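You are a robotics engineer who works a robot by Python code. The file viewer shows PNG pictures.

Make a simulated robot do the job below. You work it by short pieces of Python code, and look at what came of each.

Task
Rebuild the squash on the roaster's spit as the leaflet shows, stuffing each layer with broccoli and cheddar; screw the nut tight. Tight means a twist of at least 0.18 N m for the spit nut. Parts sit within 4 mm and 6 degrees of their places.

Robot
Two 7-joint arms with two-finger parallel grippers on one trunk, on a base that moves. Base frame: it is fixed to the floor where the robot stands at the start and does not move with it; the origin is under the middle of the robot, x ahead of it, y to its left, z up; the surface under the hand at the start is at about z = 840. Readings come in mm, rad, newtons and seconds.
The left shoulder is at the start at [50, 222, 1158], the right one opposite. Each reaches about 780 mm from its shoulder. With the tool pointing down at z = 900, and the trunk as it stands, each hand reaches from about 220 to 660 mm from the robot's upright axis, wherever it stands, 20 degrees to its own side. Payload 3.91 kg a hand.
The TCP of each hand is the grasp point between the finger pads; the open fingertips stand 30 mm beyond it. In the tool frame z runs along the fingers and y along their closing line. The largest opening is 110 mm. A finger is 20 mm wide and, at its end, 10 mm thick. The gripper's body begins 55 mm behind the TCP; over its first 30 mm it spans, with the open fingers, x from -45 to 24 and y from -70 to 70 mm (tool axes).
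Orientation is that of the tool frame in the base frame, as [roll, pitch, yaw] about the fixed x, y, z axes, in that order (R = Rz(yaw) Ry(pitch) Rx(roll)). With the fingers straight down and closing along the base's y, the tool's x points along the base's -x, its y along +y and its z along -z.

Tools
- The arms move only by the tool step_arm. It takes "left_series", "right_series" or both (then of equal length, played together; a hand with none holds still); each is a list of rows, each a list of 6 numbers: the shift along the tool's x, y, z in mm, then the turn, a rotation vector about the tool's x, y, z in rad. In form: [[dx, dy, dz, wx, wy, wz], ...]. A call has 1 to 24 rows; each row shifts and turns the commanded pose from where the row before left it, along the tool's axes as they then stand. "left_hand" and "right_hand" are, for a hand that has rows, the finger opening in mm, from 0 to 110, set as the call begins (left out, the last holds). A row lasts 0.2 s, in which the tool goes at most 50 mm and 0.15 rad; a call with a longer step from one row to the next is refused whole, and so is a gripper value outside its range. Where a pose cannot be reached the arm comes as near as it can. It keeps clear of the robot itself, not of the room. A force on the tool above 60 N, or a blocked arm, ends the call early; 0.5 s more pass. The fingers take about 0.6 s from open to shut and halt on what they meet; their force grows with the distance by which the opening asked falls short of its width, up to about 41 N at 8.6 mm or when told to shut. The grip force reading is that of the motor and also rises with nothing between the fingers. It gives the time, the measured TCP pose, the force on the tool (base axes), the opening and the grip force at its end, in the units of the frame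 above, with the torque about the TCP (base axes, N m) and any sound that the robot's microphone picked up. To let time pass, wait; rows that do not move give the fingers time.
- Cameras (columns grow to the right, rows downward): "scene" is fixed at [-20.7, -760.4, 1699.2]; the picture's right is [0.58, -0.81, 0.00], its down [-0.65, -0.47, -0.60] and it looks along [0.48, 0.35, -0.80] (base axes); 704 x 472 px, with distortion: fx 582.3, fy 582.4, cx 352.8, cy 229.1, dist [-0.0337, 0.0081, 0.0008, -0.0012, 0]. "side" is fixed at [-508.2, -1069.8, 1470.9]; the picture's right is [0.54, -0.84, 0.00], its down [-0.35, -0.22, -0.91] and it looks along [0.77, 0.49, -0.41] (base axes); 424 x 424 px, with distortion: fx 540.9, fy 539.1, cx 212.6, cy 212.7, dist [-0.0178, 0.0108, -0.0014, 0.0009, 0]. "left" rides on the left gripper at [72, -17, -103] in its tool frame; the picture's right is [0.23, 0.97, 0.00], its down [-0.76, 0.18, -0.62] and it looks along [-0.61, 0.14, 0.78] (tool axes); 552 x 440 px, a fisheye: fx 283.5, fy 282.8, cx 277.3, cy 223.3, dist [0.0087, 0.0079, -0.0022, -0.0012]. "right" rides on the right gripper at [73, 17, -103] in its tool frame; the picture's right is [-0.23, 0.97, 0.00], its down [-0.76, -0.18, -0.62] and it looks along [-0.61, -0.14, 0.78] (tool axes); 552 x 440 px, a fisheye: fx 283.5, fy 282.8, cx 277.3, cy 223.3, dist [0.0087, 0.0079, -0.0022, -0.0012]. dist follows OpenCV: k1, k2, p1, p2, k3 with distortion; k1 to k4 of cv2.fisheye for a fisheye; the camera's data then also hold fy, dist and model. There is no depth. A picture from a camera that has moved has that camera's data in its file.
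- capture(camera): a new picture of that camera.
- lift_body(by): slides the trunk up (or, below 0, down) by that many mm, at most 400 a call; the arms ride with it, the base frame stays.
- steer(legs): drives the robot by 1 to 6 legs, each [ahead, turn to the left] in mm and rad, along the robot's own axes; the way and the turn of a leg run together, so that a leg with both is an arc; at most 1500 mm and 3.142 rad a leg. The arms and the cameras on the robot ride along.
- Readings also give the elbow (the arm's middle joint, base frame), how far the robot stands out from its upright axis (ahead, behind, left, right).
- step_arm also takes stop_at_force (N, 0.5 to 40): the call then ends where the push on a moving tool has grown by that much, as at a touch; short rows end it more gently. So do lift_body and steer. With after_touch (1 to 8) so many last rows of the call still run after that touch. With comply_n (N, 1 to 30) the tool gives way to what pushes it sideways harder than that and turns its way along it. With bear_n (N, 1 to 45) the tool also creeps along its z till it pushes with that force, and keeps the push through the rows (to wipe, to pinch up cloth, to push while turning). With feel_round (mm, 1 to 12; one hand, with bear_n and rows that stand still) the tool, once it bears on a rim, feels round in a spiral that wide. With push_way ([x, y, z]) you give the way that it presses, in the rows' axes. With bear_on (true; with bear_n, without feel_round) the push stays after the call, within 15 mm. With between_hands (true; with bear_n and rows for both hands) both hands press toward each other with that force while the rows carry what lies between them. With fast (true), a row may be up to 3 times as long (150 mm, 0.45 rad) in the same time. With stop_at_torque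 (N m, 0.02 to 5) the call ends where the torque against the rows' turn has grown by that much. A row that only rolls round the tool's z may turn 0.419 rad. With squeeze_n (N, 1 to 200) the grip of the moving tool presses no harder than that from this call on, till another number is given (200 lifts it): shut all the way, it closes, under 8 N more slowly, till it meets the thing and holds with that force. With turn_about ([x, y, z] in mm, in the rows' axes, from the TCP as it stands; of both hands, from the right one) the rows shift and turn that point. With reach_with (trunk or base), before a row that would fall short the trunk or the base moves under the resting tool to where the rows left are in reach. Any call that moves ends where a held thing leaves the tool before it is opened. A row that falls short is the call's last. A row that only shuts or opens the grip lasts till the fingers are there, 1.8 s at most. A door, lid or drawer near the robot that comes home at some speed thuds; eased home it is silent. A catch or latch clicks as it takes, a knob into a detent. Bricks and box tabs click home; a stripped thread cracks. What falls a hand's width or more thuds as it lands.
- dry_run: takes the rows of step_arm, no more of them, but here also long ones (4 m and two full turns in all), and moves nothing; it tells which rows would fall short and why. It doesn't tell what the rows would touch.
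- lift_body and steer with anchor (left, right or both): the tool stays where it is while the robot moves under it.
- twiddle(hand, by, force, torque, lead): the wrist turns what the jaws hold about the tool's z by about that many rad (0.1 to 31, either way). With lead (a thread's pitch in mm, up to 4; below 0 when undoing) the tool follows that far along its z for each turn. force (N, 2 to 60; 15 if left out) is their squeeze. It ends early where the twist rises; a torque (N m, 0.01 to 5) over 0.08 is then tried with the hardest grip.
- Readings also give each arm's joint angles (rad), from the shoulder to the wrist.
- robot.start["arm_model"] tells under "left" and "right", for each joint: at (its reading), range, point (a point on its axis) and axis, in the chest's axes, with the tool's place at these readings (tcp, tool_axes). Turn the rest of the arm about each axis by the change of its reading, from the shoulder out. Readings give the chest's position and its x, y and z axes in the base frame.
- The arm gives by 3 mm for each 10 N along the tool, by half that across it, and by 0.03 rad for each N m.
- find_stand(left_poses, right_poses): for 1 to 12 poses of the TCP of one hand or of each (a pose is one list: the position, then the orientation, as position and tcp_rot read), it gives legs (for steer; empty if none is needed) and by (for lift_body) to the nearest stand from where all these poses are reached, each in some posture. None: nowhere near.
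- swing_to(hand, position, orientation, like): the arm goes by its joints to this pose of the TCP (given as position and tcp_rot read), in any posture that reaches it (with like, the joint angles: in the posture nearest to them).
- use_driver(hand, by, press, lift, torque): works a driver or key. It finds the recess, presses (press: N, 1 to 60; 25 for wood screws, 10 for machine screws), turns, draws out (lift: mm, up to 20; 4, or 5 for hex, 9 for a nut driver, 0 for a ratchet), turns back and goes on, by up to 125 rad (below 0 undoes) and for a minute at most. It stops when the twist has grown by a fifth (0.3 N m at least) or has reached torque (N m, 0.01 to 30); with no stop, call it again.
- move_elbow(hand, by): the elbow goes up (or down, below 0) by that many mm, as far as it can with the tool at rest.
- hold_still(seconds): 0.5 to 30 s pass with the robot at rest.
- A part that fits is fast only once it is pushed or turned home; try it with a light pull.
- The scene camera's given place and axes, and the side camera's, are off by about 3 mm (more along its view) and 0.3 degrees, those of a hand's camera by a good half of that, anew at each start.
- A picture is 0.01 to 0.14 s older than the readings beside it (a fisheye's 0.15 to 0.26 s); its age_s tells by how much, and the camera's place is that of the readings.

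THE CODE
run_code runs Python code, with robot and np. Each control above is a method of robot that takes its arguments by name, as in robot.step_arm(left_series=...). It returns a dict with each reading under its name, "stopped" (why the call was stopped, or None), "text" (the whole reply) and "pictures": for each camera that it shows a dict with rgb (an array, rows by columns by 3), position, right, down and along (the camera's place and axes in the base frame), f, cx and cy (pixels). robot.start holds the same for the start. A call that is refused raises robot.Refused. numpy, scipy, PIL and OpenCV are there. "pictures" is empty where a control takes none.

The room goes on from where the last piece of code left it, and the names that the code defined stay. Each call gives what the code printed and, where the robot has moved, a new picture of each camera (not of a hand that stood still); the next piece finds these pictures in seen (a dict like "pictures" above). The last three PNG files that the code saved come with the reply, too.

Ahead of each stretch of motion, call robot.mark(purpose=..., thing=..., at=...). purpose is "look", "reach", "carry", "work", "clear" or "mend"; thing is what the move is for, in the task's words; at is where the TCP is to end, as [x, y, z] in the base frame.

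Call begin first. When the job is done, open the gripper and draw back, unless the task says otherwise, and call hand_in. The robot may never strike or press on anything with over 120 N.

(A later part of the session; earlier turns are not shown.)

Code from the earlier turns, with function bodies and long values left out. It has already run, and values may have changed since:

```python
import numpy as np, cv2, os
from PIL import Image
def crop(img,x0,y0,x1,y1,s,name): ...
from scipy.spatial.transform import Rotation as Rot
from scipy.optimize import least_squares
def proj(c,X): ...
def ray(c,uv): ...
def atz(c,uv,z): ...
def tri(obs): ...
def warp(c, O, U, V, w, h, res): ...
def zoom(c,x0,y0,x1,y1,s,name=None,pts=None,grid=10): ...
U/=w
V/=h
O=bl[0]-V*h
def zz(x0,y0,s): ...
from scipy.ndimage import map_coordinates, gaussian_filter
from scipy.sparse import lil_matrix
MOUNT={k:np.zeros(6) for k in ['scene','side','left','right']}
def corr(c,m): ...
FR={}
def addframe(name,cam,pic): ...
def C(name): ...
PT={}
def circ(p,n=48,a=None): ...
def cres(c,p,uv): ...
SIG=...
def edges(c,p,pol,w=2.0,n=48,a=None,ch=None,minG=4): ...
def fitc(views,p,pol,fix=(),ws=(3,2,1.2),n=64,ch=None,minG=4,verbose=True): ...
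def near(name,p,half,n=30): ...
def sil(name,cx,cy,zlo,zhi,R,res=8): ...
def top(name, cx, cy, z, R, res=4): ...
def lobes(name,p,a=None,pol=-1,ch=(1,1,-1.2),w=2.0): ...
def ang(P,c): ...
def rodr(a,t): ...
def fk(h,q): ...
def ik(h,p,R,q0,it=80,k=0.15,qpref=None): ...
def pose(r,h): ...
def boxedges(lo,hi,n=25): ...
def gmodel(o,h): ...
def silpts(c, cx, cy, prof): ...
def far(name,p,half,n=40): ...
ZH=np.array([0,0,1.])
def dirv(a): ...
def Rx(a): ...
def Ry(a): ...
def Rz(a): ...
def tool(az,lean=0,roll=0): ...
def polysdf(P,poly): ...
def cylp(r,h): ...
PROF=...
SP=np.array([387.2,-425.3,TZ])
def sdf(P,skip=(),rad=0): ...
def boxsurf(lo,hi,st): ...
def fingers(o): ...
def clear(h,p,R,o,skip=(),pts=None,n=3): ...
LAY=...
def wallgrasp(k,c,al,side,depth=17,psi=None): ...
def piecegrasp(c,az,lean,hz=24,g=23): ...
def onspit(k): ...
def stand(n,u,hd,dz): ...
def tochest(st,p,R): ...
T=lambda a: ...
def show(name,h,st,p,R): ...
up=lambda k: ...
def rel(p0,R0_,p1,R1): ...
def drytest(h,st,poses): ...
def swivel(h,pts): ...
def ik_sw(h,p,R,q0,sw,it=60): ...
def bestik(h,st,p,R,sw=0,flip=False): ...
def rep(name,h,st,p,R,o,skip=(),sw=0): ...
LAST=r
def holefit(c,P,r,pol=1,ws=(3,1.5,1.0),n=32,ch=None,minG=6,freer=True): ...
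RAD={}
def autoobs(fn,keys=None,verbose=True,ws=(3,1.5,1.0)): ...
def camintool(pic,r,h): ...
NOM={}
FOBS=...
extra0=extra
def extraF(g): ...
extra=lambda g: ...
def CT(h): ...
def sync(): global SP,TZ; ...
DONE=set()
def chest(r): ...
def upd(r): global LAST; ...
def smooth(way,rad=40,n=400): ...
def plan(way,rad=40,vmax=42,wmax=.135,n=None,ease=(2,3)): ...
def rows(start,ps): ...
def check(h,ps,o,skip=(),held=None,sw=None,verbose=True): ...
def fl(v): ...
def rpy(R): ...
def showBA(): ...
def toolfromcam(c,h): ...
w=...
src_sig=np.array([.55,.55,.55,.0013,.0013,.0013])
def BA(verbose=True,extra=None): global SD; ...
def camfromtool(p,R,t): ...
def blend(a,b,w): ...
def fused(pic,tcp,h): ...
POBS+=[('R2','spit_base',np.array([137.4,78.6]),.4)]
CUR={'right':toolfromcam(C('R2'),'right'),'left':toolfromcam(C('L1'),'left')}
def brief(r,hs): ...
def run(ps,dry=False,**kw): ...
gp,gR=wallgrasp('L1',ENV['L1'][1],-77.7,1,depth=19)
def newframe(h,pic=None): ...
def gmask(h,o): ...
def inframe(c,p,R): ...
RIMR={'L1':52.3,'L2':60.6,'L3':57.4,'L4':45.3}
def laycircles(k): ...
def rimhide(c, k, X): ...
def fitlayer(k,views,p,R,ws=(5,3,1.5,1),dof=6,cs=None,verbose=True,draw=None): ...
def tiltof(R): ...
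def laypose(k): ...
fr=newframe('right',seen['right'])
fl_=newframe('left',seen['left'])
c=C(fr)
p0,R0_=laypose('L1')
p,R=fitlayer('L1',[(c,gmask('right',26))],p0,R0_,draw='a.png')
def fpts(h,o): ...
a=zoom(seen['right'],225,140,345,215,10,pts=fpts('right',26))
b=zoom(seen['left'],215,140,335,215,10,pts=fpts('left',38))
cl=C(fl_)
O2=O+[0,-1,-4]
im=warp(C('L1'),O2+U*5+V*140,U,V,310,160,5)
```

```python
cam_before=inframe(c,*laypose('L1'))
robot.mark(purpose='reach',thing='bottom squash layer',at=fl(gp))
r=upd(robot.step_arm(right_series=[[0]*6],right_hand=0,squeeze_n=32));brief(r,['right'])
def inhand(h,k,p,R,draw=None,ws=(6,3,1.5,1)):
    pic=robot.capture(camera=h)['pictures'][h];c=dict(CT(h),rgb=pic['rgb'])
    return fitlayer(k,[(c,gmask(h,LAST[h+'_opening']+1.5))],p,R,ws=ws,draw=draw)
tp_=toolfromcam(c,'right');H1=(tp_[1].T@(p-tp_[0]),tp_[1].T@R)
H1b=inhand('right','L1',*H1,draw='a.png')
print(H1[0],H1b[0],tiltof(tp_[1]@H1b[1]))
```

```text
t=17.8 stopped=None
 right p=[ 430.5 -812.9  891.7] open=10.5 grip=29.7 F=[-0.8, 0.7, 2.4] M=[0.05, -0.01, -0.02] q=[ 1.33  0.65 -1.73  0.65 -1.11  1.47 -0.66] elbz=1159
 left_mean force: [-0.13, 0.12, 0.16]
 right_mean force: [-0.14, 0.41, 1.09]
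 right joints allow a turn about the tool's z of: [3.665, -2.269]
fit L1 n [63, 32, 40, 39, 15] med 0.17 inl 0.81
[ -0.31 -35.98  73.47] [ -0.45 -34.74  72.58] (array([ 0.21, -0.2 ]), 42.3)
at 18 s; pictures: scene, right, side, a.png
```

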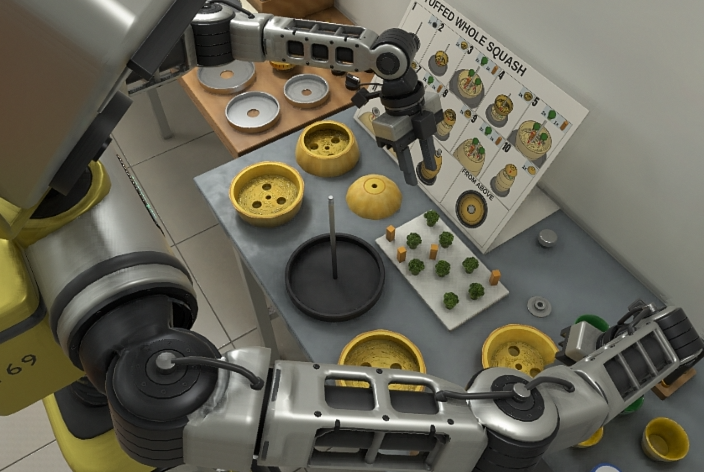

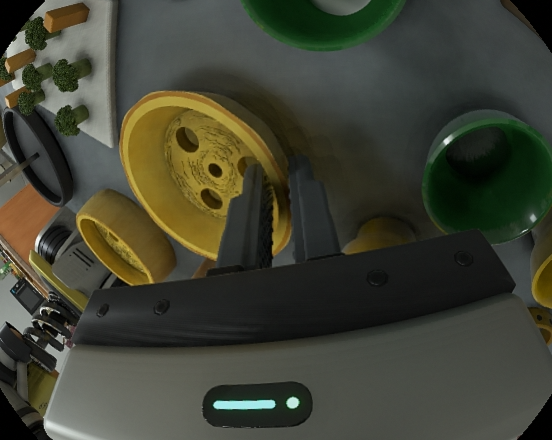

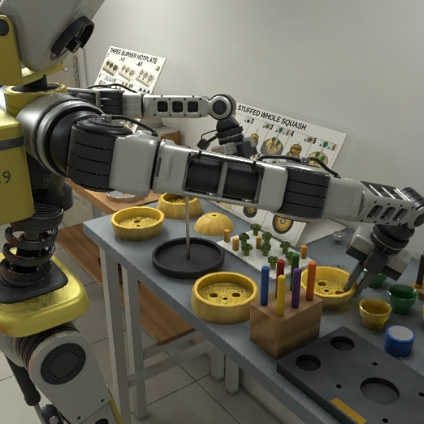

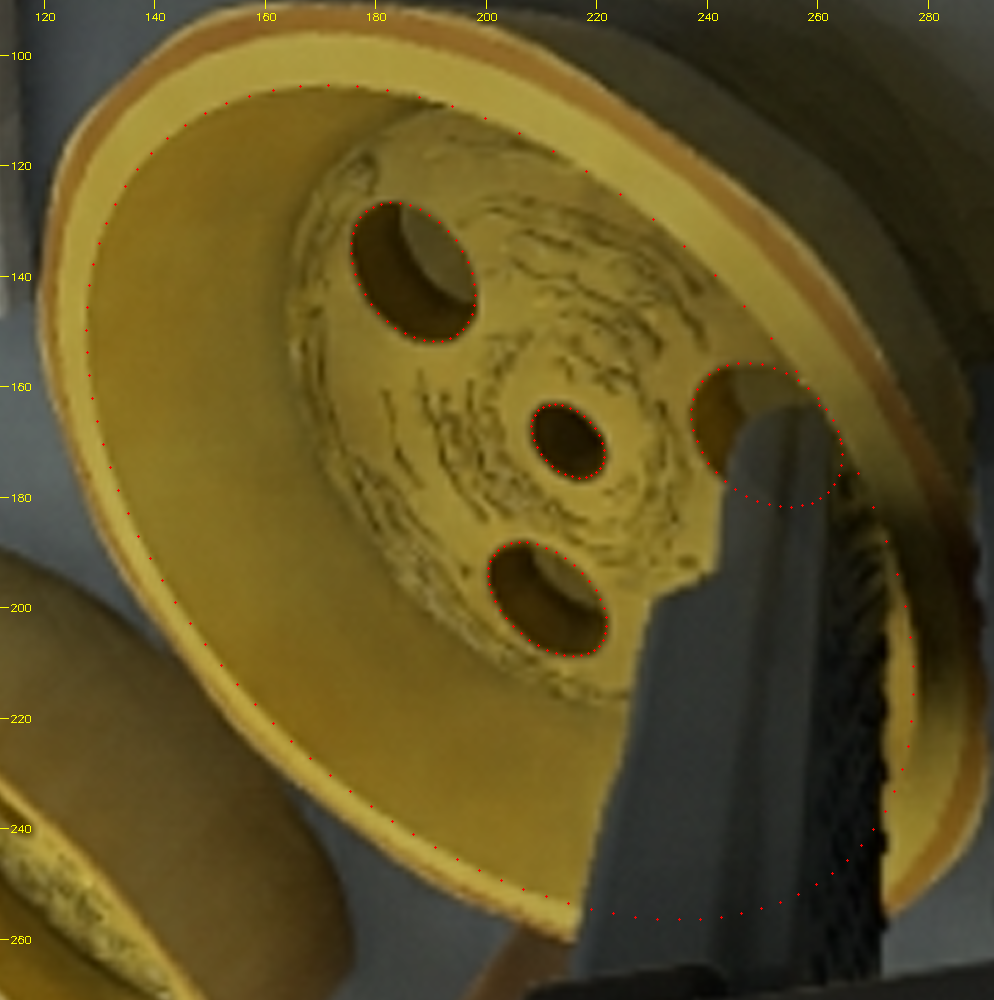

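```python
def addlayobs(fn,k,p,R,s=.15):
    c=C(fn);L=LAY[k];X={k+'c':[0,0,L['fl']],k+'rim':[0,0,L['h']]}
    for i in range(3): X[k+'p%d'%i]=[*(dirv(120*i)[:2]*26.5),L['fl']]
    for kk,v in X.items():
        POBS[:]=[o for o in POBS if not(o[0]==fn and o[1]==kk)];POBS.append((fn,kk,proj(c,R@np.array(v)+p)[0],s))
addlayobs(fr,'L1',p,R)
def retire(k):
    DONE.add(k)
    for kk in list(RAD):
        if kk.startswith(k): RAD.pop(kk)
retire('L1')
autoobs(fr,['L3rim','L3c']);autoobs(fl_,['L3rim','L3c','L3p0','L3p1','L3p2'])
PT['fo_right']=np.zeros(3);PT['fo_left']=np.zeros(3)
def extraF(g):
    out=[];f=g('p','fing')
    out.append(((f-[10,55,30])/[.4,1,.3],[('p','fing')]))
    for h in NOM: out.append((g('p','fo_'+h)/[.3,1.,.3],[('p','fo_'+h)]))
    for h,s,uv in FOBS:
        out.append(((proj(corr(NOM[h],g('m',h)),f*[s[0],s[1],1]+g('p','fo_'+h))[0]-uv)/.4,[('m',h),('p','fing'),('p','fo_'+h)]))
    out.append(((g('p','tip')[:2]-g('p','spit_base')[:2])/.2,[('p','tip'),('p','spit_base')]))
    return out
def CT(h):
    d=corr(NOM[h],MOUNT[h]);d['position']=d['position']-PT['fo_'+h];return d
oldCT=CT('right')
BA(extra=extra);sync();showBA()
H1b=inhand('right','L1',*H1b)
CUR['right']=toolfromcam(C(fr),'right');print(CUR['right'][0],pose(LAST,'right')[0])
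def toolfor(H,p,R): Rt=R@H[1].T;return p-Rt@H[0],Rt
def ringpts(k): return np.vstack([circ([0,0,z,r],24) for r,z in PROF[k] if r>0])
A0=T(-70)+120   # heading of pocket 0 on the spit
hov=toolfor(H1b,np.array([SP[0],SP[1],PT['tip'][2]+12]),Rz(A0))
c0=CUR['right']
way=[c0,(c0[0]+[0,5,70],c0[1]),(hov[0]+[10,-110,10],blend(c0,hov,.8)[1]),hov]
ps=plan(way,rad=[60,90],vmax=38);held=ringpts('L1')@H1b[1].T+H1b[0]
check('right',ps,10,skip=('L1',),held=held);print(hov[0]);run({'right':ps},dry=True)
```

```text
Rf8 []
Lf9 [('L3rim', [-0.7, -1.1]), ('L3c', [-0.8, -1.1]), ('L3p1', [-0.7, -0.9])]
rms 0.47 it 4
right [-0.12  0.08  3.18] [-1.57  1.25  0.2 ] sd [0.42 0.41 0.73] [1.21 1.04 0.91]
left [ 0.98  0.34 -1.32] [ 1.48  1.04 -0.63] sd [0.6  0.44 0.79] [1.44 1.17 1.06]
cap [ 579.51 -375.56  871.53] [0.54 0.48 0.81]
spit_base [ 388.08 -425.49  845.83] [0.42 0.45 0.95]
nut [ 670.53 -688.62  861.55] [3.64 1.27 3.5 ]
washer [ 544.8  -735.5   845.03] [2.78 1.08 3.12]
L1c [ 417.71 -754.77  855.54] [0.37 0.36 0.72]
L1rim [ 417.7  -754.81  879.65] [0.38 0.36 0.71]
L2c [ 453.78 -219.53  852.65] [0.49 0.55 0.74]
L2rim [ 453.77 -219.53  877.8 ] [0.49 0.55 0.73]
L3c [ 283.76 -590.62  852.7 ] [0.33 0.32 0.69]
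L3rim [ 283.78 -590.64  877.76] [0.33 0.32 0.69]
L4c [ 621.04 -231.96  852.94] [0.66 0.66 0.8 ]
L4rim [ 621.05 -231.96  877.79] [0.66 0.66 0.75]
fing [ 9.7  55.61 29.98] [0.1  0.3  0.29]
tip [ 388.06 -425.51 1061.79] [0.41 0.43 0.97]
fo_right [0.06 1.41 0.04] [0.26 0.4  0.28]
fo_left [-0.07  1.3  -0.05] [0.28 0.58 0.28]
R0 [-0.34 -0.75  0.27] [0.25 0.22 1.02]
L0 [-0.24 -0.02  0.  ] [ 0.16 -0.04 -0.4 ]
R1 [ 0.32  0.29 -0.38] [-0.64  0.15 -0.68]
L1 [ 0.78  0.29 -0.01] [ 0.02  0.62 -0.08]
R2 [0.07 0.21 0.42] [ 0.07 -0.24  0.65]
Rf8 [ 0.2  -0.19 -0.26] [ 0.34  0.27 -0.12]
Lf9 [-0.    0.13 -0.  ] [-0.21 -0.03  0.03]
fit L1 n [63, 32, 40, 39, 15] med 0.18 inl 0.81
[ 431.33 -815.24  891.28] [ 430.5 -812.9  891.7]
right 15 rows; joint margin (0.51, 6, 2) [('h:table', (11.1, 0)), ('h:spit', (15.9, 12)), ('f:cup1', (22.5, 0)), ('h:cup1', (22.7, 0)), ('f:table', (31.2, 0)), ('b:knives', (34.9, 0))]
[ 387.59 -485.71 1127.38]
every row is in reach
at 18 s; pictures: scene, side
```

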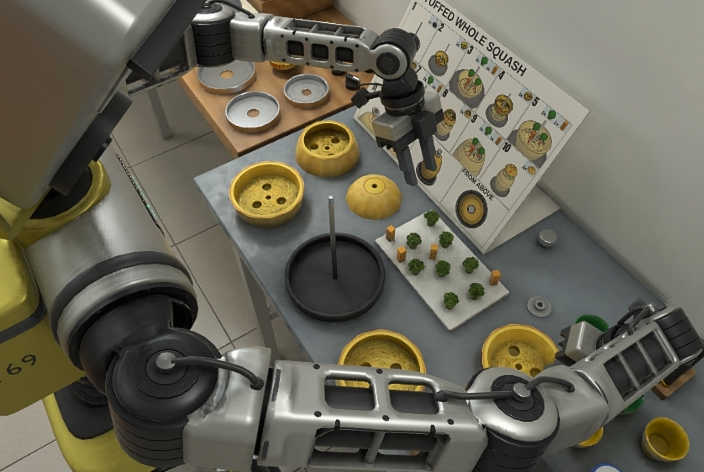

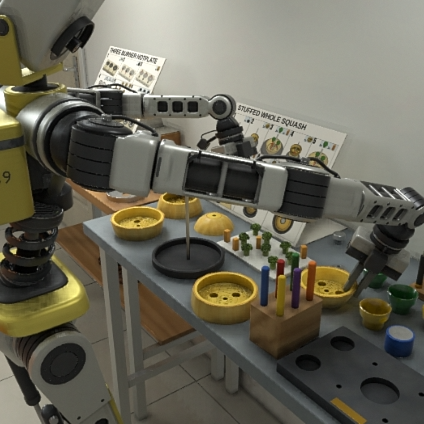

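```python
def posef(r,h):
    p,R=pose(r,h);return p+R@PT['fo_'+h],R
def run(ps,dry=False,**kw):
    cv=lambda h,x:(x[0]-x[1]@PT['fo_'+h],x[1])
    a={h+'_series':rows(cv(h,CUR[h]),[cv(h,x) for x in p]) for h,p in ps.items()}
    if dry:
        t=robot.dry_run(**a)['text'];ok='every row is in reach' in t
        if not ok: print(t)
        return ok
    r=upd(robot.step_arm(**a,**kw));brief(r,ps.keys())
    for h,p in ps.items():
        m=posef(r,h);d=m[0]-p[-1][0];print(' ',h,'read-target',d,(Rot.from_matrix(m[1]@p[-1][1].T).as_rotvec()*1e3).round())
        CUR[h]=blend(p[-1],m,.4) if (r['stopped'] is None and np.linalg.norm(d)<2.5) else m
    return r
CUR['left']=toolfromcam(C(fl_),'left')
robot.mark(purpose='carry',thing='bottom squash layer',at=fl(toolfor(H1b,np.array([SP[0],SP[1],PT['spit_base'][2]]),Rz(A0))[0]))
r=run({'right':ps})
fr=newframe('right')
H1c=inhand('right','L1',*H1b,draw='a.png');print(H1b[0],H1c[0],np.degrees(Rot.from_matrix(H1c[1]@H1b[1].T).as_rotvec()))
autoobs(fr)
```

```text
t=21.3 stopped=None
 right p=[ 388.1 -484.1 1127.9] open=10.5 grip=29.6 F=[0.3, 0.4, -1.8] M=[-0.1, 0.02, 0.01] q=[ 1.9   0.66 -1.66  1.94 -1.05  1.27  0.88] elbz=1294
 right joints allow a turn about the tool's z of: [2.793, -4.014]
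  right read-target [ 0.55  0.32 -0.05] [-4.  5. -1.]
fit L1 n [63, 32, 40, 39, 15] med 0.19 inl 0.88
[ -0.45 -34.78  72.71] [ -0.41 -34.66  72.74] [-0.15 -0.06  0.08]
Rf10 [('L2c', [-0.6, -0.0]), ('L2p0', [-0.6, -0.1]), ('L2p1', [-0.6, -0.1]), ('L2p2', [-0.6, -0.1]), ('L3c', [-0.3, -0.5]), ('L3rim', [-0.2, -0.6]), ('L3p0', [-0.3, -0.4]), ('L3p1', [-0.3, -0.6]), ('L3p2', [-0.4, -0.5])]
at 21 s; pictures: scene, right, side, a.png
```

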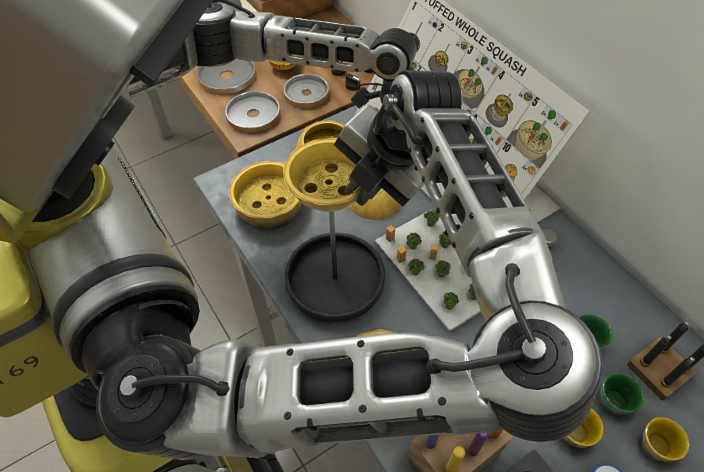

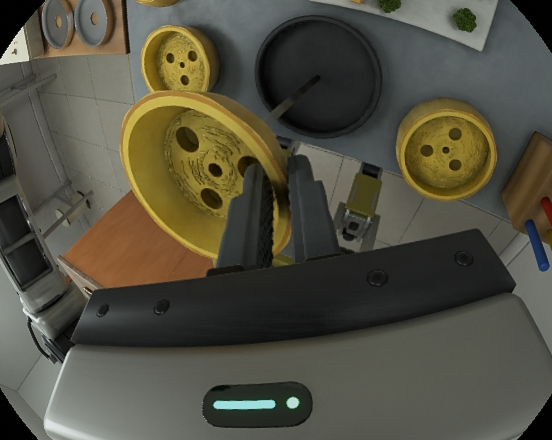

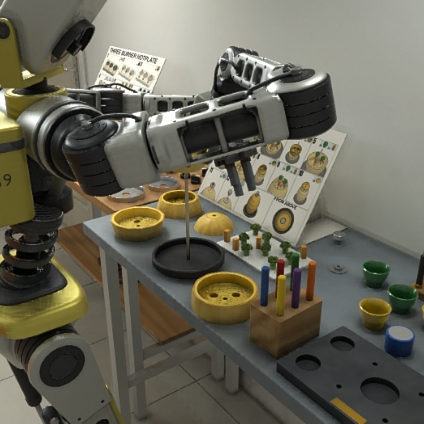

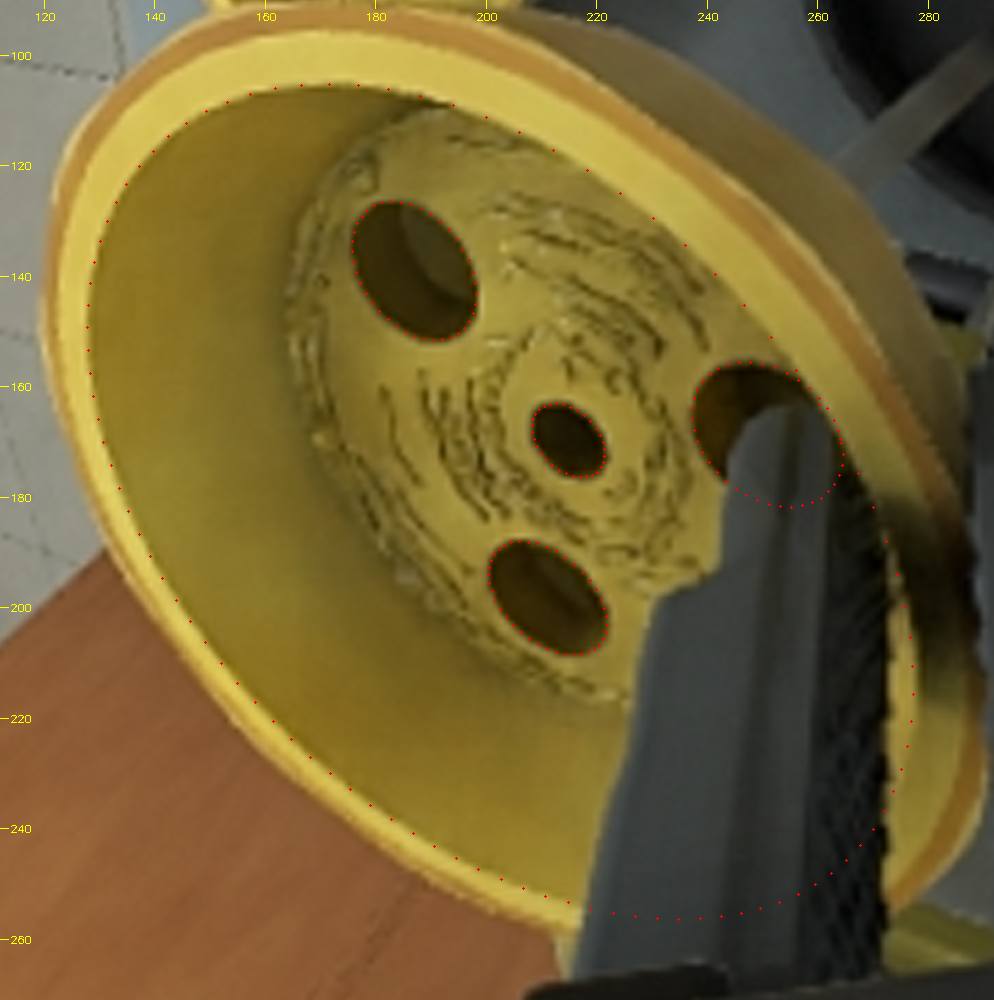

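```python
BA(extra=extra);sync();print('tip',PT['tip'],'base',PT['spit_base'],FR[fr]['dp'])
H1c=inhand('right','L1',*H1c)
tl=toolfromcam(C(fr),'right');Lw=(tl[0]+tl[1]@H1c[0],tl[1]@H1c[1]);print('hand cam',Lw[0]-PT['tip'],tiltof(Lw[1]))
def fixedcam(name,pic=None):
    pic=robot.capture(camera=name)['pictures'][name] if pic is None else pic
    return corr(pic,MOUNT[name])
cs_=fixedcam('scene',seen['scene'])
m=np.zeros((472,704),np.uint8);m[:,343:]=1
pS=fitlayer('L1',[(cs_,m)],*Lw,ws=(2,1.2),dof=[0,1],draw='a.png');print('scene',pS[0]-PT['tip'])
```

```text
rms 0.46 it 2
right [-0.08  0.08  3.28] [-1.51  1.38  0.64] sd [0.4  0.4  0.66] [1.15 0.97 0.85]
left [ 1.01  0.35 -1.22] [ 1.44  1.03 -0.48] sd [0.58 0.44 0.74] [1.44 1.16 1.05]
tip [ 388.17 -425.48 1061.71] base [ 388.19 -425.44  845.77] [ 0.13  0.11  0.17 -0.    0.    0.  ]
fit L1 n [63, 32, 40, 39, 15] med 0.19 inl 0.88
hand cam [ 0.48  0.16 12.15] (array([0.4 , 0.37]), 29.0)
fit L1 n [56, 32, 40, 40, 18] med 0.11 inl 0.94
scene [ 0.87  2.32 12.15]
at 21 s; pictures: a.png
```

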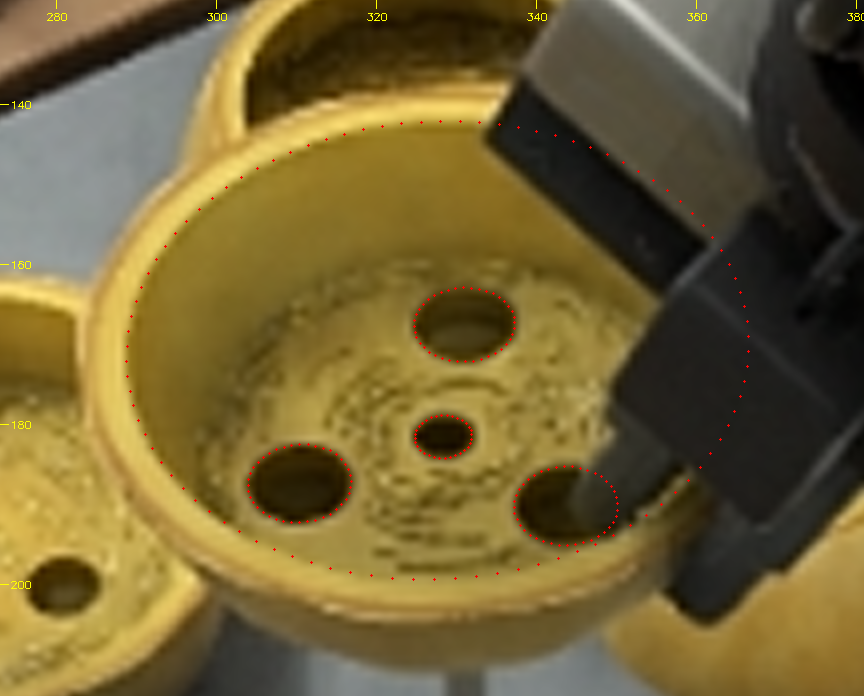

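```python
for fn,k,uv,s in POBS:
    if k in('tip','spit_base'):print(fn,k,(proj(C(fn),PT[k])[0]-uv).round(2))
def spitline(c,zs,verbose=True):
    g=c['rgb'].astype(float);out=[]
    d=SP[:2]-c['position'][:2];d/=np.linalg.norm(d);U_=np.array([d[1],-d[0],0])
    s=np.arange(-8,8.01,.1)
    for z in zs:
        X=np.array([SP[0],SP[1],0])+s[None,:,None]*U_+np.linspace(z-6,z+6,9)[:,None,None]*ZH
        uv=proj(c,X.reshape(-1,3))
        if uv.min()<2 or uv[:,0].max()>g.shape[1]-3 or uv[:,1].max()>g.shape[0]-3: continue
        v=np.stack([map_coordinates(g[...,i],[uv[:,1],uv[:,0]],order=3).reshape(9,-1).mean(0) for i in range(3)],1)
        gr=np.linalg.norm(v[6:]-v[:-6],axis=1);ss=s[3:-3]
        a=np.where((ss<-1.5)&(ss>-6.5),gr,0).argmax();b=np.where((ss>1.5)&(ss<6.5),gr,0).argmax()
        out.append((z,round((ss[a]+ss[b])/2,2),round(ss[b]-ss[a],1),round(min(gr[a],gr[b]))))
    return U_,out
for fn in ['S0','D0','R0','R1','R2',fl_,fr]:
    U_,o=spitline(C(fn),[865,900,940,980,1020,1040]);print(fn,U_[:2],[tuple(float(v) for v in x) for x in o])
```

```text
S0 spit_base [-0.02 -0.03]
D0 spit_base [ 0.03 -0.17]
R0 spit_base [-0.12 -0.27]
L0 spit_base [0.06 0.13]
L1 tip [-0.01  0.09]
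S0 tip [-0.16  0.08]
D0 tip [ 0.04 -1.33]
L1 spit_base [0.03 0.01]
R1 spit_base [-0.21  0.29]
R2 spit_base [0.07 0.39]
S0 [ 0.64 -0.77] [(865.0, 0.2, 7.2, 21.0), (900.0, 0.35, 7.9, 21.0), (940.0, 0.1, 8.2, 4.0), (980.0, -0.05, 7.5, 31.0), (1020.0, -0.05, 7.5, 27.0), (1040.0, 0.15, 7.9, 22.0)]
D0 [ 0.58 -0.81] [(865.0, 0.45, 7.7, 12.0), (900.0, -0.8, 7.4, 9.0), (940.0, -0.05, 7.1, 8.0), (980.0, -0.0, 8.6, 11.0), (1020.0, 0.2, 7.6, 13.0), (1040.0, 0.1, 6.6, 5.0)]
R0 [-0.52 -0.86] [(865.0, -0.05, 7.7, 12.0), (900.0, -0.25, 7.9, 13.0), (940.0, -0.85, 7.9, 5.0), (980.0, -0.55, 7.3, 34.0), (1020.0, 0.2, 9.2, 19.0), (1040.0, 0.15, 9.5, 21.0)]
R1 [ 0.78 -0.63] [(865.0, 0.25, 7.7, 24.0), (900.0, 0.2, 7.8, 27.0), (940.0, 0.2, 7.6, 23.0)]
R2 [0.98 0.22] [(865.0, 0.2, 7.8, 13.0), (900.0, -0.0, 8.2, 11.0), (940.0, 0.2, 7.8, 15.0), (980.0, 0.05, 7.7, 27.0), (1020.0, 0.1, 7.8, 30.0), (1040.0, -0.05, 7.7, 11.0)]
Lf9 [-0.36  0.93] [(865.0, -0.7, 8.0, 9.0), (900.0, -0.5, 8.2, 16.0)]
Rf10 [0.85 0.53] [(865.0, 0.3, 8.0, 10.0), (900.0, 0.5, 7.4, 8.0), (940.0, 0.1, 7.0, 3.0), (980.0, 0.35, 8.3, 35.0), (1020.0, 1.8, 8.2, 2.0), (1040.0, -2.05, 7.3, 2.0)]
at 21 s; pictures: none, as the robot has not moved
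```

```python
def dropframe(fn):
    POBS[:]=[o for o in POBS if o[0]!=fn];FR.pop(fn)
old=toolfromcam(C(fr),'right')
rc_=robot.capture(camera='right');print({k:v for k,v in rc_.items() if k!='pictures'});pic=rc_['pictures']['right'];print(pic['position'],FR[fr]['pic']['position'],pic['age_s'],FR[fr]['pic']['age_s'],seen['right']['position'])
dropframe(fr);fr=newframe('right',pic);autoobs(fr);BA(extra=extra);sync()
tl=toolfromcam(C(fr),'right');print(tl[0]-old[0],FR[fr]['dp'])
H1c=inhand('right','L1',*H1c);Lw=(tl[0]+tl[1]@H1c[0],tl[1]@H1c[1]);print('hand cam',Lw[0]-PT['tip'],tiltof(Lw[1]))
cs_=fixedcam('scene');pS=fitlayer('L1',[(cs_,m)],*Lw,ws=(2,1.2),dof=[0,1]);print('scene',pS[0]-PT['tip'])
pS=fitlayer('L1',[(cs_,m)],*Lw,ws=(2,1.2,1));print('scene6',pS[0]-PT['tip'],tiltof(pS[1]))
print(spitline(C(fr),[865,900,940,980]))
```

```text
{'stopped': None, 'text': 'taken', 'taken': ''}
[ 460.9 -539.6 1217.7] [ 460.9 -539.6 1217.7] 0.253 0.253 [ 460.9 -539.6 1217.7]
Rf10 [('L2c', [-0.4, 0.0]), ('L2p0', [-0.5, -0.1]), ('L2p1', [-0.4, -0.1]), ('L2p2', [-0.4, -0.0]), ('L3c', [-0.2, -0.4]), ('L3rim', [-0.1, -0.4]), ('L3p0', [-0.2, -0.3]), ('L3p1', [-0.2, -0.4]), ('L3p2', [-0.2, -0.3])]
rms 0.46 it 2
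right [-0.09  0.08  3.29] [-1.52  1.4   0.64] sd [0.4  0.4  0.66] [1.15 0.97 0.85]
left [ 1.01  0.35 -1.22] [ 1.45  1.03 -0.48] sd [0.58 0.44 0.74] [1.44 1.16 1.05]
[ 0.    0.01 -0.01] [ 0.12  0.1   0.18 -0.    0.    0.  ]
fit L1 n [63, 32, 40, 39, 15] med 0.19 inl 0.87
hand cam [ 0.46  0.21 12.12] (array([0.42, 0.38]), 29.0)
fit L1 n [56, 32, 40, 40, 18] med 0.11 inl 0.94
scene [ 0.88  2.33 12.12]
fit L1 n [56, 32, 40, 40, 17] med 0.1 inl 0.96
scene6 [-0.7   0.78 14.63] (array([0.3 , 0.56]), 29.0)
(array([0.85, 0.53, 0.  ]), [(865, np.float64(0.3), np.float64(8.0), 9), (900, np.float64(0.5), np.float64(7.4), 9), (940, np.float64(0.15), np.float64(7.1), 3), (980, np.float64(0.35), np.float64(8.3), 39)])
at 21 s; pictures: none, as the robot has not moved
```

```python
for k in LAY: print(k,np.mean([np.linalg.norm(PT[k+'p%d'%i]-PT[k+'c']) for i in range(3)]).round(2),PT[k+'rim'][2]-PT[k+'c'][2])
def collect(k,c,p,R,m=None,w=1.5):
    cl=inframe(c,p,R);E=[]
    for ci,(cc,n) in enumerate(laycircles(k)):
        a=np.linspace(0,2*np.pi,n,endpoint=False);X=circ(cc,a=a);uv=proj(cl,X).round().astype(int)
        ok=(uv[:,0]>2)&(uv[:,1]>2)&(uv[:,0]<c['rgb'].shape[1]-3)&(uv[:,1]<c['rgb'].shape[0]-3)
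        if m is not None: ok[ok]&=m[uv[ok,1],uv[ok,0]]==0
        if ci>0: ok&=~rimhide(cl,k,X)
        e=edges(cl,cc,1,w,a=a[ok],minG=4) if ok.sum()>3 else []
        if len(e)>3:E.append((ci,e))
    return E
def modelcs(g):  # g: rim r, rim h above floor, hole r, pocket r, pocket circle
    return [[0,0,18.09+g[1],g[0]],[0,0,18.09,g[2]]]+[[g[4]*np.cos(a),g[4]*np.sin(a),18.09,g[3]] for a in np.arange(3)*2*np.pi/3]
cI=dict(CT('right'),rgb=pic['rgb']);E=collect('L1',cI,*H1c,gmask('right',12))
def f(x):
    cl=inframe(cI,H1c[0]+x[:3],Rot.from_rotvec(x[3:6]*.02).as_matrix()@H1c[1]);cs=modelcs([*x[6:10],26.5])
    return np.concatenate([cres(cl,cs[ci],e) for ci,e in E])
s=least_squares(f,[0,0,0,0,0,0,52.3,24.1,4.9,8.85],loss='cauchy',f_scale=.2);print(s.x,np.median(np.abs(s.fun)),'world shift',tl[1]@s.x[:3])
i=0
for ci,e in E: print(ci,s.fun[i:i+len(e)][::3].round(1));i+=len(e)
for fn in FR:
    rs=np.array([proj(C(fn),PT[k])[0]-uv for f_,k,uv,s_ in POBS if f_==fn and k[0]=='L'])
    print(fn,len(rs),np.sqrt((rs**2).mean()).round(3))
```

```text
L1 26.57 24.11162185180399
L2 26.49 25.133865146246308
L3 26.61 25.057109411900115
L4 26.51 24.84682842510597
[-0.06  0.02  0.05 -0.05  0.2   0.07 52.48 24.04  5.19  9.04] 0.09033031486057969 world shift [-0.06  0.01 -0.06]
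0 [-0.1  0.3  0.   0.1  0.3 -0.   0.1  0.1 -0.  -0.  -0.1 -0.2  0.1  0.1 -0.  -0.3 -0.2  0.   0.1 -0.   0. ]
1 [-0.1  0.2  0.1 -0.1  0.  -0.   0.  -0.  -0.1 -0.1  0.1]
2 [-0.  -0.2  0.   0.1  0.1 -0.2  0.1 -0.2  0.   0.2  0.1 -0.1  0.2 -0. ]
3 [-0.1  0.1  0.1 -0.1 -0.1 -0.   0.1 -0.  -0.2  0.4  0.1 -0.1 -0.2]
4 [0.1 0.2 0.  0.1 0. ]
S0 16 0.045
D0 8 0.035
R0 10 0.053
L0 5 0.02
R1 10 0.071
L1 15 0.049
S1 13 0.046
R2 13 0.073
Rf8 5 0.033
Lf9 3 0.076
Rf10 9 0.041
at 21 s; pictures: none, as the robot has not moved
```

```python
RIMR={k:v+.15 for k,v in RIMR.items()}
def laycircles(k):
    L=LAY[k];cs=[([0,0,L['h'],RIMR[k]],96),([0,0,L['fl'],5.1],32)]
    return cs+[([26.55*np.cos(a),26.55*np.sin(a),L['fl'],9.0],40) for a in np.arange(3)*2*np.pi/3]
def laypts(k): return np.array([c[:3] for c,n in laycircles(k)])
RIG=[]
def extraR(g):
    out=[]
    for nm,R0_,X,fn,uv,s in RIG:
        F=FR[fn];dep=[('m',F['cam']),('p',nm+'_t'),('p',nm+'_r')];m_=g('m',F['cam'])
        if F['cam'] in NOM: m_=m_+g('f',fn);dep.append(('f',fn))
        W=X@(Rot.from_rotvec(g('p',nm+'_r')*.02).as_matrix()@R0_).T+g('p',nm+'_t')
        out.append((((proj(corr(F['raw'],m_),W)-uv)/s).ravel(),dep))
    return out
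extra=lambda g:extra0(g)+extraF(g)+extraR(g)
addframe('S2','scene',robot.capture(camera='scene')['pictures']['scene']);autoobs('S2',ws=(1.5,1))
H1c=inhand('right','L1',*H1c);pS=fitlayer('L1',[(C('S2'),m)],*pS,ws=(1.2,1))
X=laypts('L1');PT['h1_t']=Lw[0].copy();PT['h1_r']=np.zeros(3)
RIG.append(('h1',Lw[1],X,fr,proj(CT('right'),X@H1c[1].T+H1c[0]),.08));RIG.append(('h1',Lw[1],X,'S2',proj(C('S2'),X@pS[1].T+pS[0]),.1))
BA(extra=extra);print(MOUNT['scene']*[1,1,1,1e3,1e3,1e3],MOUNT['side']*[1,1,1,1e3,1e3,1e3]);showBA()
print('offset',PT['h1_t']-PT['tip'])
for r_,d_ in extraR(lambda t,k:MOUNT[k] if t=='m' else FR[k]['dp'] if t=='f' else PT[k]):print(r_.round(1))
for fn,k,uv,s in POBS:
    if k in('tip','spit_base'):print(fn,k,(proj(C(fn),PT[k])[0]-uv).round(2))
Image.fromarray(robot.capture(camera='left')['pictures']['left']['rgb']).save('a.png')
```

```text
S2 [('L2c', [0.1, 0.0]), ('L2p0', [-0.0, 0.0]), ('L2p1', [0.1, -0.0]), ('L2p2', [0.1, -0.0])]
fit L1 n [63, 32, 40, 39, 15] med 0.1 inl 0.99
fit L1 n [56, 32, 40, 40, 17] med 0.1 inl 0.97
rms 0.49 it 5
right [-0.72  0.21  3.7 ] [-0.77  2.66  1.07] sd [0.38 0.4  0.58] [0.99 0.93 0.85]
left [ 0.52  0.19 -0.94] [ 1.5   1.24 -0.19] sd [0.55 0.43 0.68] [1.39 1.17 1.04]
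[ 2.08  2.45  1.5  -0.83 -4.92  2.47] [ 0.71  0.57 -4.86 -3.5   0.4   4.54]
cap [ 579.23 -375.8   871.49] [0.48 0.41 0.78]
spit_base [ 388.05 -425.76  845.83] [0.39 0.41 0.94]
nut [ 670.05 -688.42  861.22] [3.63 1.27 3.5 ]
washer [ 544.43 -735.24  844.74] [2.77 1.07 3.12]
L1c [ 417.5  -754.54  855.26] [0.35 0.35 0.69]
L1rim [ 417.49 -754.57  879.37] [0.35 0.35 0.68]
L2c [ 453.74 -219.87  852.65] [0.43 0.47 0.72]
L2rim [ 453.74 -219.87  877.74] [0.43 0.47 0.7 ]
L3c [ 283.76 -590.66  852.6 ] [0.3  0.31 0.67]
L3rim [ 283.77 -590.69  877.66] [0.3  0.31 0.66]
L4c [ 620.86 -232.24  852.97] [0.59 0.57 0.77]
L4rim [ 620.87 -232.25  877.73] [0.59 0.56 0.72]
fing [ 9.67 55.44 29.99] [0.1  0.25 0.29]
tip [ 388.05 -425.82 1060.96] [0.37 0.39 0.92]
fo_right [0.04 1.06 0.04] [0.26 0.37 0.28]
fo_left [-0.06  0.88 -0.06] [0.28 0.52 0.28]
h1_t [ 388.56 -424.25 1073.82] [0.33 0.34 0.65]
h1_r [-0.23 -0.08 -0.02] [0.09 0.09 0.08]
R0 [-0.42 -0.66  0.06] [ 0.22 -0.28  0.82]
L0 [-0.35 -0.01 -0.04] [ 0.2  -0.43 -0.38]
R1 [0.6  0.07 0.01] [-0.45 -0.2  -1.  ]
L1 [0.72 0.15 0.  ] [0.12 0.95 0.22]
R2 [0.31 0.45 0.35] [ 0.36 -1.   -0.04]
Rf8 [ 0.39 -0.26 -0.29] [ 0.38  0.33 -0.18]
Lf9 [0.01 0.2  0.01] [-0.33  0.01 -0.08]
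Rf10 [-0.87  0.1  -0.01] [-0.37  2.69  2.2 ]
offset [ 0.51  1.57 12.85]
[-0.1 -0.  -0.1  0.  -0.1  0.1 -0.   0.1 -0.1 -0.1]
[-0.1  0.1  0.2  0.2  0.5  0.2  0.   0.1  0.   0.2]
S0 spit_base [ 0.01 -0.06]
D0 spit_base [ 0.07 -0.19]
R0 spit_base [-0.14 -0.21]
L0 spit_base [0.01 0.17]
L1 tip [-0.01  0.08]
S0 tip [-0.21  0.08]
D0 tip [ 0.04 -1.14]
L1 spit_base [-0.04  0.05]
R1 spit_base [-0.26  0.36]
R2 spit_base [0.09 0.39]
at 21 s; pictures: a.png
```

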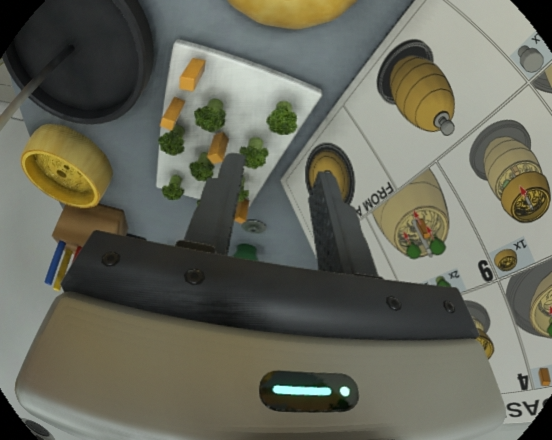

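```python
sync()
CUR['right']=(toolfromcam(C(fr),'right')[0],blend(hov,posef(LAST,'right'),.25)[1])
def shift(h,ds,dry=False,**kw):
    p,R=CUR[h];ps=[(p+np.array(d,float),R) for d in ds];r=run({h:ps},dry=dry,**kw)
    if not dry: CUR[h]=(CUR[h][0],R)
    return r
off=np.array([.25,1.4,0])
r=shift('right',[-off+[0,0,-z] for z in (4,8,12,16,20,25,30,35)],stop_at_force=4)
```

```text
t=23.3 stopped=None
 right p=[ 388.  -484.5 1092.3] open=10.5 grip=29.4 F=[-0.1, 0.5, -1.4] M=[-0.12, 0.02, 0.03] q=[ 1.83  0.67 -1.7   1.96 -1.12  1.21  0.87] elbz=1279
 right joints allow a turn about the tool's z of: [2.793, -4.014]
  right read-target [-0.37  0.27 -1.61] [-3.  4. -1.]
at 23 s; pictures: scene, right, side
```

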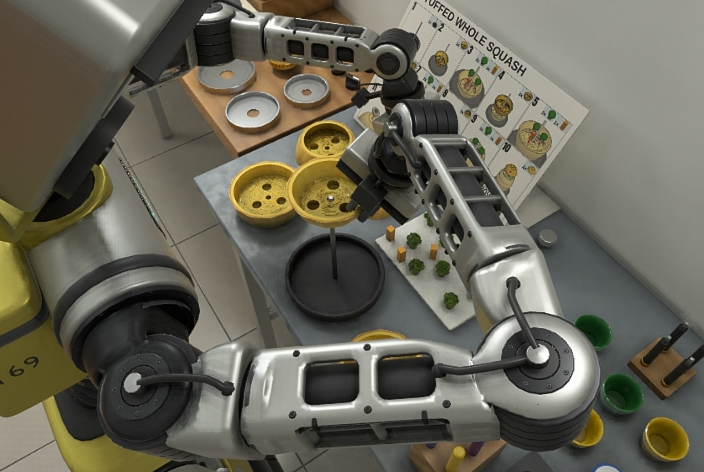

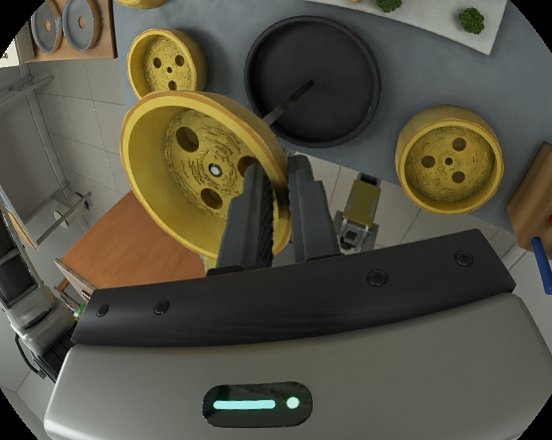

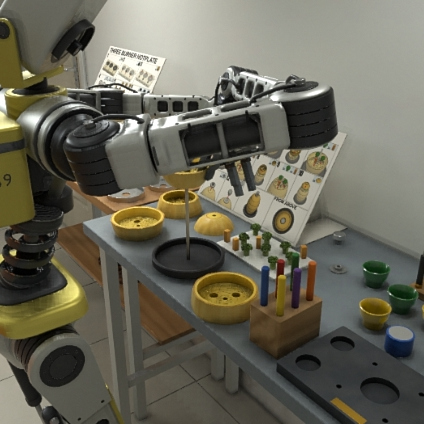

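```python
fr=newframe('right');autoobs(fr);addframe('S3','scene',robot.capture(camera='scene')['pictures']['scene']);autoobs('S3',ws=(1.5,1))
BA(extra=extra,verbose=False);H1c=inhand('right','L1',*H1c);tl=toolfromcam(C(fr),'right');Lw=(tl[0]+tl[1]@H1c[0],tl[1]@H1c[1]);print(Lw[0]-PT['tip'],tiltof(Lw[1]),FR[fr]['dp'])
pS=fitlayer('L1',[(C('S3'),m)],*Lw,ws=(2,1.2,1));print(pS[0]-PT['tip'],tiltof(pS[1]))
a=zoom(C(fr),200,155,232,187,20,pts=proj(C(fr),circ([*PT['tip'],2.8],16)),grid=5);b=zoom(C('S3'),314,182,346,214,20,pts=proj(C('S3'),circ([*PT['tip'],2.8],16)),grid=5)
Image.fromarray(np.hstack([a,b])).save('a.png')
```

```text
Rf12 [('L2c', [2.3, -0.8]), ('L2p0', [2.3, -0.9]), ('L2p1', [2.2, -1.2]), ('L2p2', [2.4, -0.8]), ('L3c', [0.2, -1.4]), ('L3rim', [0.2, -1.5]), ('L3p0', [0.3, -1.4]), ('L3p1', [0.2, -1.5]), ('L3p2', [0.1, -1.3])]
S3 [('L2c', [0.1, 0.0]), ('L2p0', [-0.0, 0.0]), ('L2p1', [0.1, -0.1]), ('L2p2', [0.1, 0.0]), ('L4c', [-0.0, 0.0]), ('L4rim', [0.1, -0.0]), ('L4p0', [-0.1, 0.0]), ('L4p1', [-0.0, -0.1])]
fit L1 n [63, 32, 40, 39, 15] med 0.1 inl 0.97
[ -0.16   0.26 -19.6 ] (array([0.28, 0.36]), 28.9) [-0.88  2.21 -2.49 -0.   -0.   -0.  ]
fit L1 n [55, 24, 40, 40, 15] med 0.1 inl 0.98
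[  0.09   0.24 -22.64] (array([0.2, 0.4]), 29.0)
at 23 s; pictures: a.png
```

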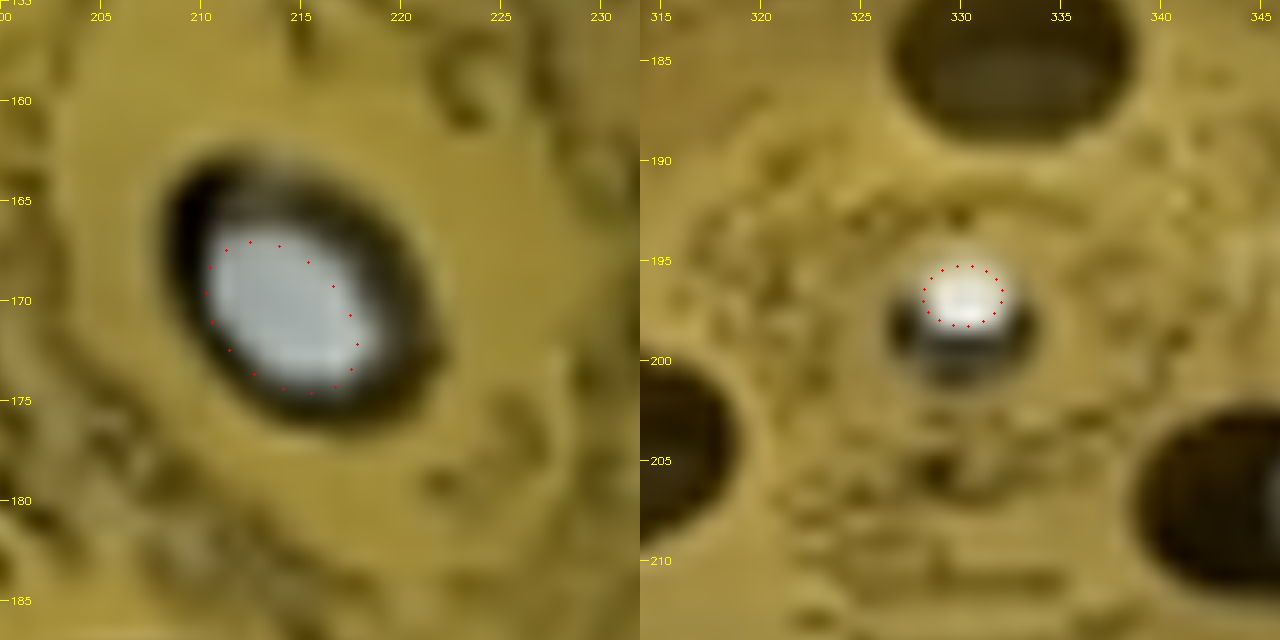

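```python
import re,textwrap
def fsig(k): return src_sig*FR[k].get('k',1)
_src=None
def BA(verbose=True,extra=None):
    keys=[('m',k,6) for k in MOUNT]+[('f',k,6) for k in FR if FR[k]['cam'] in NOM]+[('p',k,3) for k in PT]
    get=lambda t,k: MOUNT[k] if t=='m' else FR[k]['dp'] if t=='f' else PT[k]
    idx={};i=0
    for t,k,n in keys: idx[t,k]=slice(i,i+n);i+=n
    x=np.concatenate([get(t,k) for t,k,n in keys]).astype(float);sc=np.ones(len(x));s0=np.zeros(len(x))
    for t,k,n in keys:
        if n==6: sc[idx[t,k]]=[1,1,1,.002,.002,.002];s0[idx[t,k]]=1/np.array(SIG[k] if t=='m' else fsig(k))
    byf={fn:[o for o in POBS if o[0]==fn and o[1] in PT] for fn in FR}
    small=lambda x:extra(lambda t,k:x[idx[t,k]])
    from scipy.optimize._numdiff import approx_derivative,group_columns
    b=small(x);sp_=lil_matrix((sum(len(r) for r,_ in b),len(x)),dtype=int);j=0
    for r,dep in b:
        for d in dep: sp_[j:j+len(r),idx[d]]=1
        j+=len(r)
    grp=group_columns(sp_);f=lambda y:np.concatenate([r for r,_ in small(y*sc)])
    for it in range(8):
        r=f(x/sc);J=approx_derivative(f,x/sc,method='2-point',abs_step=1e-4,f0=r,sparsity=(sp_,grp)).toarray();Js=[J,np.diag(s0*sc)[s0>0]];rs=[r,(x*s0)[s0>0]]
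        for fn,os_ in byf.items():
            if not os_: continue
            F=FR[fn];m=x[idx['m',F['cam']]]+(x[idx['f',fn]] if ('f',fn) in idx else 0)
            X=np.array([x[idx['p',o[1]]] for o in os_]);uv=np.array([o[2] for o in os_]);s=np.array([o[3] for o in os_])[:,None]
            c=corr(F['raw'],m);u0=proj(c,X);J=np.zeros((len(os_),2,len(x)))
            for a in range(6):
                mm=m.copy();mm[a]+=1e-3*(1 if a<3 else .002);d=(proj(corr(F['raw'],mm),X)-u0)/1e-3/s
                J[:,:,idx['m',F['cam']].start+a]=d
                if ('f',fn) in idx:J[:,:,idx['f',fn].start+a]=d
            for a in range(3):
                d=(proj(c,X+np.eye(3)[a]*1e-3)-u0)/1e-3/s
                for n_,o in enumerate(os_):J[n_,:,idx['p',o[1]].start+a]=d[n_]
            Js.append(J.reshape(-1,len(x)));rs.append(((u0-uv)/s).ravel())
        J=np.vstack(Js);r=np.concatenate(rs);w=1/(1+(r/3)**2)
        H=(J*w[:,None]).T@J+1e-5*np.eye(len(x));dy=-np.linalg.solve(H,J.T@(w*r));x=x+dy*sc
        if np.abs(dy).max()<.01:break
    sd=np.sqrt(np.diag(np.linalg.inv(H)))*sc
    global SD;SD={k:sd[v] for k,v in idx.items()}
    for t,k,n in keys:get(t,k)[:]=x[idx[t,k]]
    if verbose:
        print('rms',round(np.sqrt(np.mean(r**2)),2),'it',it)
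        for k in NOM: print(k,MOUNT[k][:3],MOUNT[k][3:]*1000,'sd',SD['m',k][:3],'fo',PT['fo_'+k])
for fn in ['Rf8','Lf9','Rf10',fr]: FR[fn]['k']=np.array([5,5,5,1.5,1.5,1.5])
FR['R2']['k']=2
POBS.append((fr,'tip',np.array([214.7,170.4]),.3))
fl2=newframe('left');autoobs(fl2,['L3rim','L3c','L3p0','L3p1','L3p2'])
BA(extra=extra);sync();showBA()
drop=PT['tip'][2]-22.6-PT['spit_base'][2];print('to go',drop)
```

```text
Lf14 [('L3rim', [0.2, 0.4]), ('L3c', [0.1, 0.3]), ('L3p1', [0.1, 0.4])]
rms 0.46 it 3
right [-0.8   0.31  3.23] [-1.03  2.31  0.66] sd [0.46 0.4  0.76] fo [0.04 0.91 0.01]
left [ 0.56  0.29 -1.32] [ 1.77  1.02 -0.12] sd [0.56 0.43 0.82] fo [-0.06  0.9  -0.04]
cap [ 579.31 -375.99  871.61] [0.58 0.51 0.89]
spit_base [ 388.05 -425.87  845.85] [0.48 0.47 1.02]
nut [ 670.21 -688.92  861.45] [3.65 1.31 3.53]
washer [ 544.49 -735.77  844.95] [2.8  1.13 3.15]
L1c [ 417.45 -755.05  855.47] [0.5  0.49 0.83]
L1rim [ 417.44 -755.08  879.62] [0.5  0.49 0.81]
L2c [ 453.71 -219.96  852.77] [0.52 0.54 0.84]
L2rim [ 453.7  -219.96  877.9 ] [0.52 0.55 0.82]
L3c [ 283.6  -590.98  852.74] [0.44 0.41 0.79]
L3rim [ 283.61 -591.02  877.85] [0.44 0.41 0.78]
L4c [ 620.89 -232.4   853.12] [0.68 0.66 0.88]
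L4rim [ 620.91 -232.41  877.92] [0.68 0.66 0.84]
fing [ 9.69 55.61 29.97] [0.1  0.31 0.29]
tip [ 388.06 -425.9  1061.18] [0.46 0.45 0.84]
fo_right [0.04 0.91 0.01] [0.27 0.46 0.28]
fo_left [-0.06  0.9  -0.04] [0.28 0.54 0.28]
h1_t [ 388.57 -424.27 1074.24] [0.47 0.44 0.78]
h1_r [-0.27 -0.08 -0.02] [0.09 0.1  0.08]
R0 [-0.38 -0.75  0.12] [ 0.16 -0.25  1.12]
L0 [-0.33  0.04  0.02] [ 0.03 -0.21 -0.5 ]
R1 [ 0.39  0.2  -0.09] [-0.59 -0.36 -0.75]
L1 [0.68 0.35 0.02] [-0.    0.72 -0.12]
R2 [0.81 0.8  0.49] [ 0.81 -0.78  0.31]
Rf8 [ 1.05 -0.06 -0.49] [ 0.28  0.29 -0.39]
Lf9 [ 0.56  0.89 -0.11] [-0.1   0.04  0.43]
Rf10 [-1.1   0.31  0.13] [0.02 3.89 3.01]
Rf12 [-1.84  2.81 -2.46] [ 0.24 -0.05 -0.61]
Lf14 [-0.03 -0.09 -0.03] [ 0.07 -0.07  0.2 ]
to go 192.72534415740824
at 23 s; pictures: none, as the robot has not moved
```

```python
def line(h,d,vmax=30,ease=(2,3),n=None):
    p,R=CUR[h];return plan([(p,R),(p+np.array(d,float),R)],vmax=vmax,ease=ease,n=n)
def still(ps,n=2): return ps+[ps[-1]]*n
ps=line('right',[0,0,-(drop-7)],vmax=26);check('right',ps,10,skip=('L1',))
Rk=CUR['right'][1]
r=run({'right':ps});CUR['right']=(CUR['right'][0],Rk)
F=np.array(r['right_wrist_force'])
if r['stopped'] is None and np.hypot(*F[:2])<4:
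    r=shift('right',[[0,0,-z] for z in (3,5.5,7,8.2,9.4,10.6)],stop_at_force=2.5)
```

```text
right 10 rows; joint margin (0.54, 4, 3) [('f:roaster', (19.1, 9)), ('b:spit', (21.7, 5)), ('f:spit', (30.4, 0)), ('f:table', (35.0, 9)), ('b:L3', (59.5, 9)), ('f:L3', (66.1, 9))]
t=25.6 stopped=None
 right p=[ 390.1 -484.1  904.1] open=10.5 grip=28.8 F=[-0.5, -0.8, -1.1] M=[-0.08, 0.06, 0.05] q=[ 1.48  0.59 -1.95  1.85 -1.48  0.87  0.81] elbz=1192
 right joints allow a turn about the tool's z of: [2.618, -3.84]
  right read-target [ 1.88  0.69 -3.36] [0. 3. 0.]
t=26.7 stopped=stopped in row 3 (right hand): the force on the tool changed by as much as was asked; the commanded pose now lies on the row's line, as far along as the tool got
 right p=[ 388.8 -484.   901.5] open=10.5 grip=29.7 F=[0.0, -0.6, -1.6] M=[-0.12, 0.01, -0.03] q=[ 1.48  0.59 -1.95  1.85 -1.49  0.87  0.81] elbz=1192
 right joints allow a turn about the tool's z of: [2.618, -3.665]
 stopped in row 3 (right hand): the force on the tool changed by as much as was asked; the commanded pose now lies on the row's line, as far along as the tool got
  right read-target [-1.3  0.1  8. ] [-3.  3. -1.]
at 27 s; pictures: scene, right, side
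```

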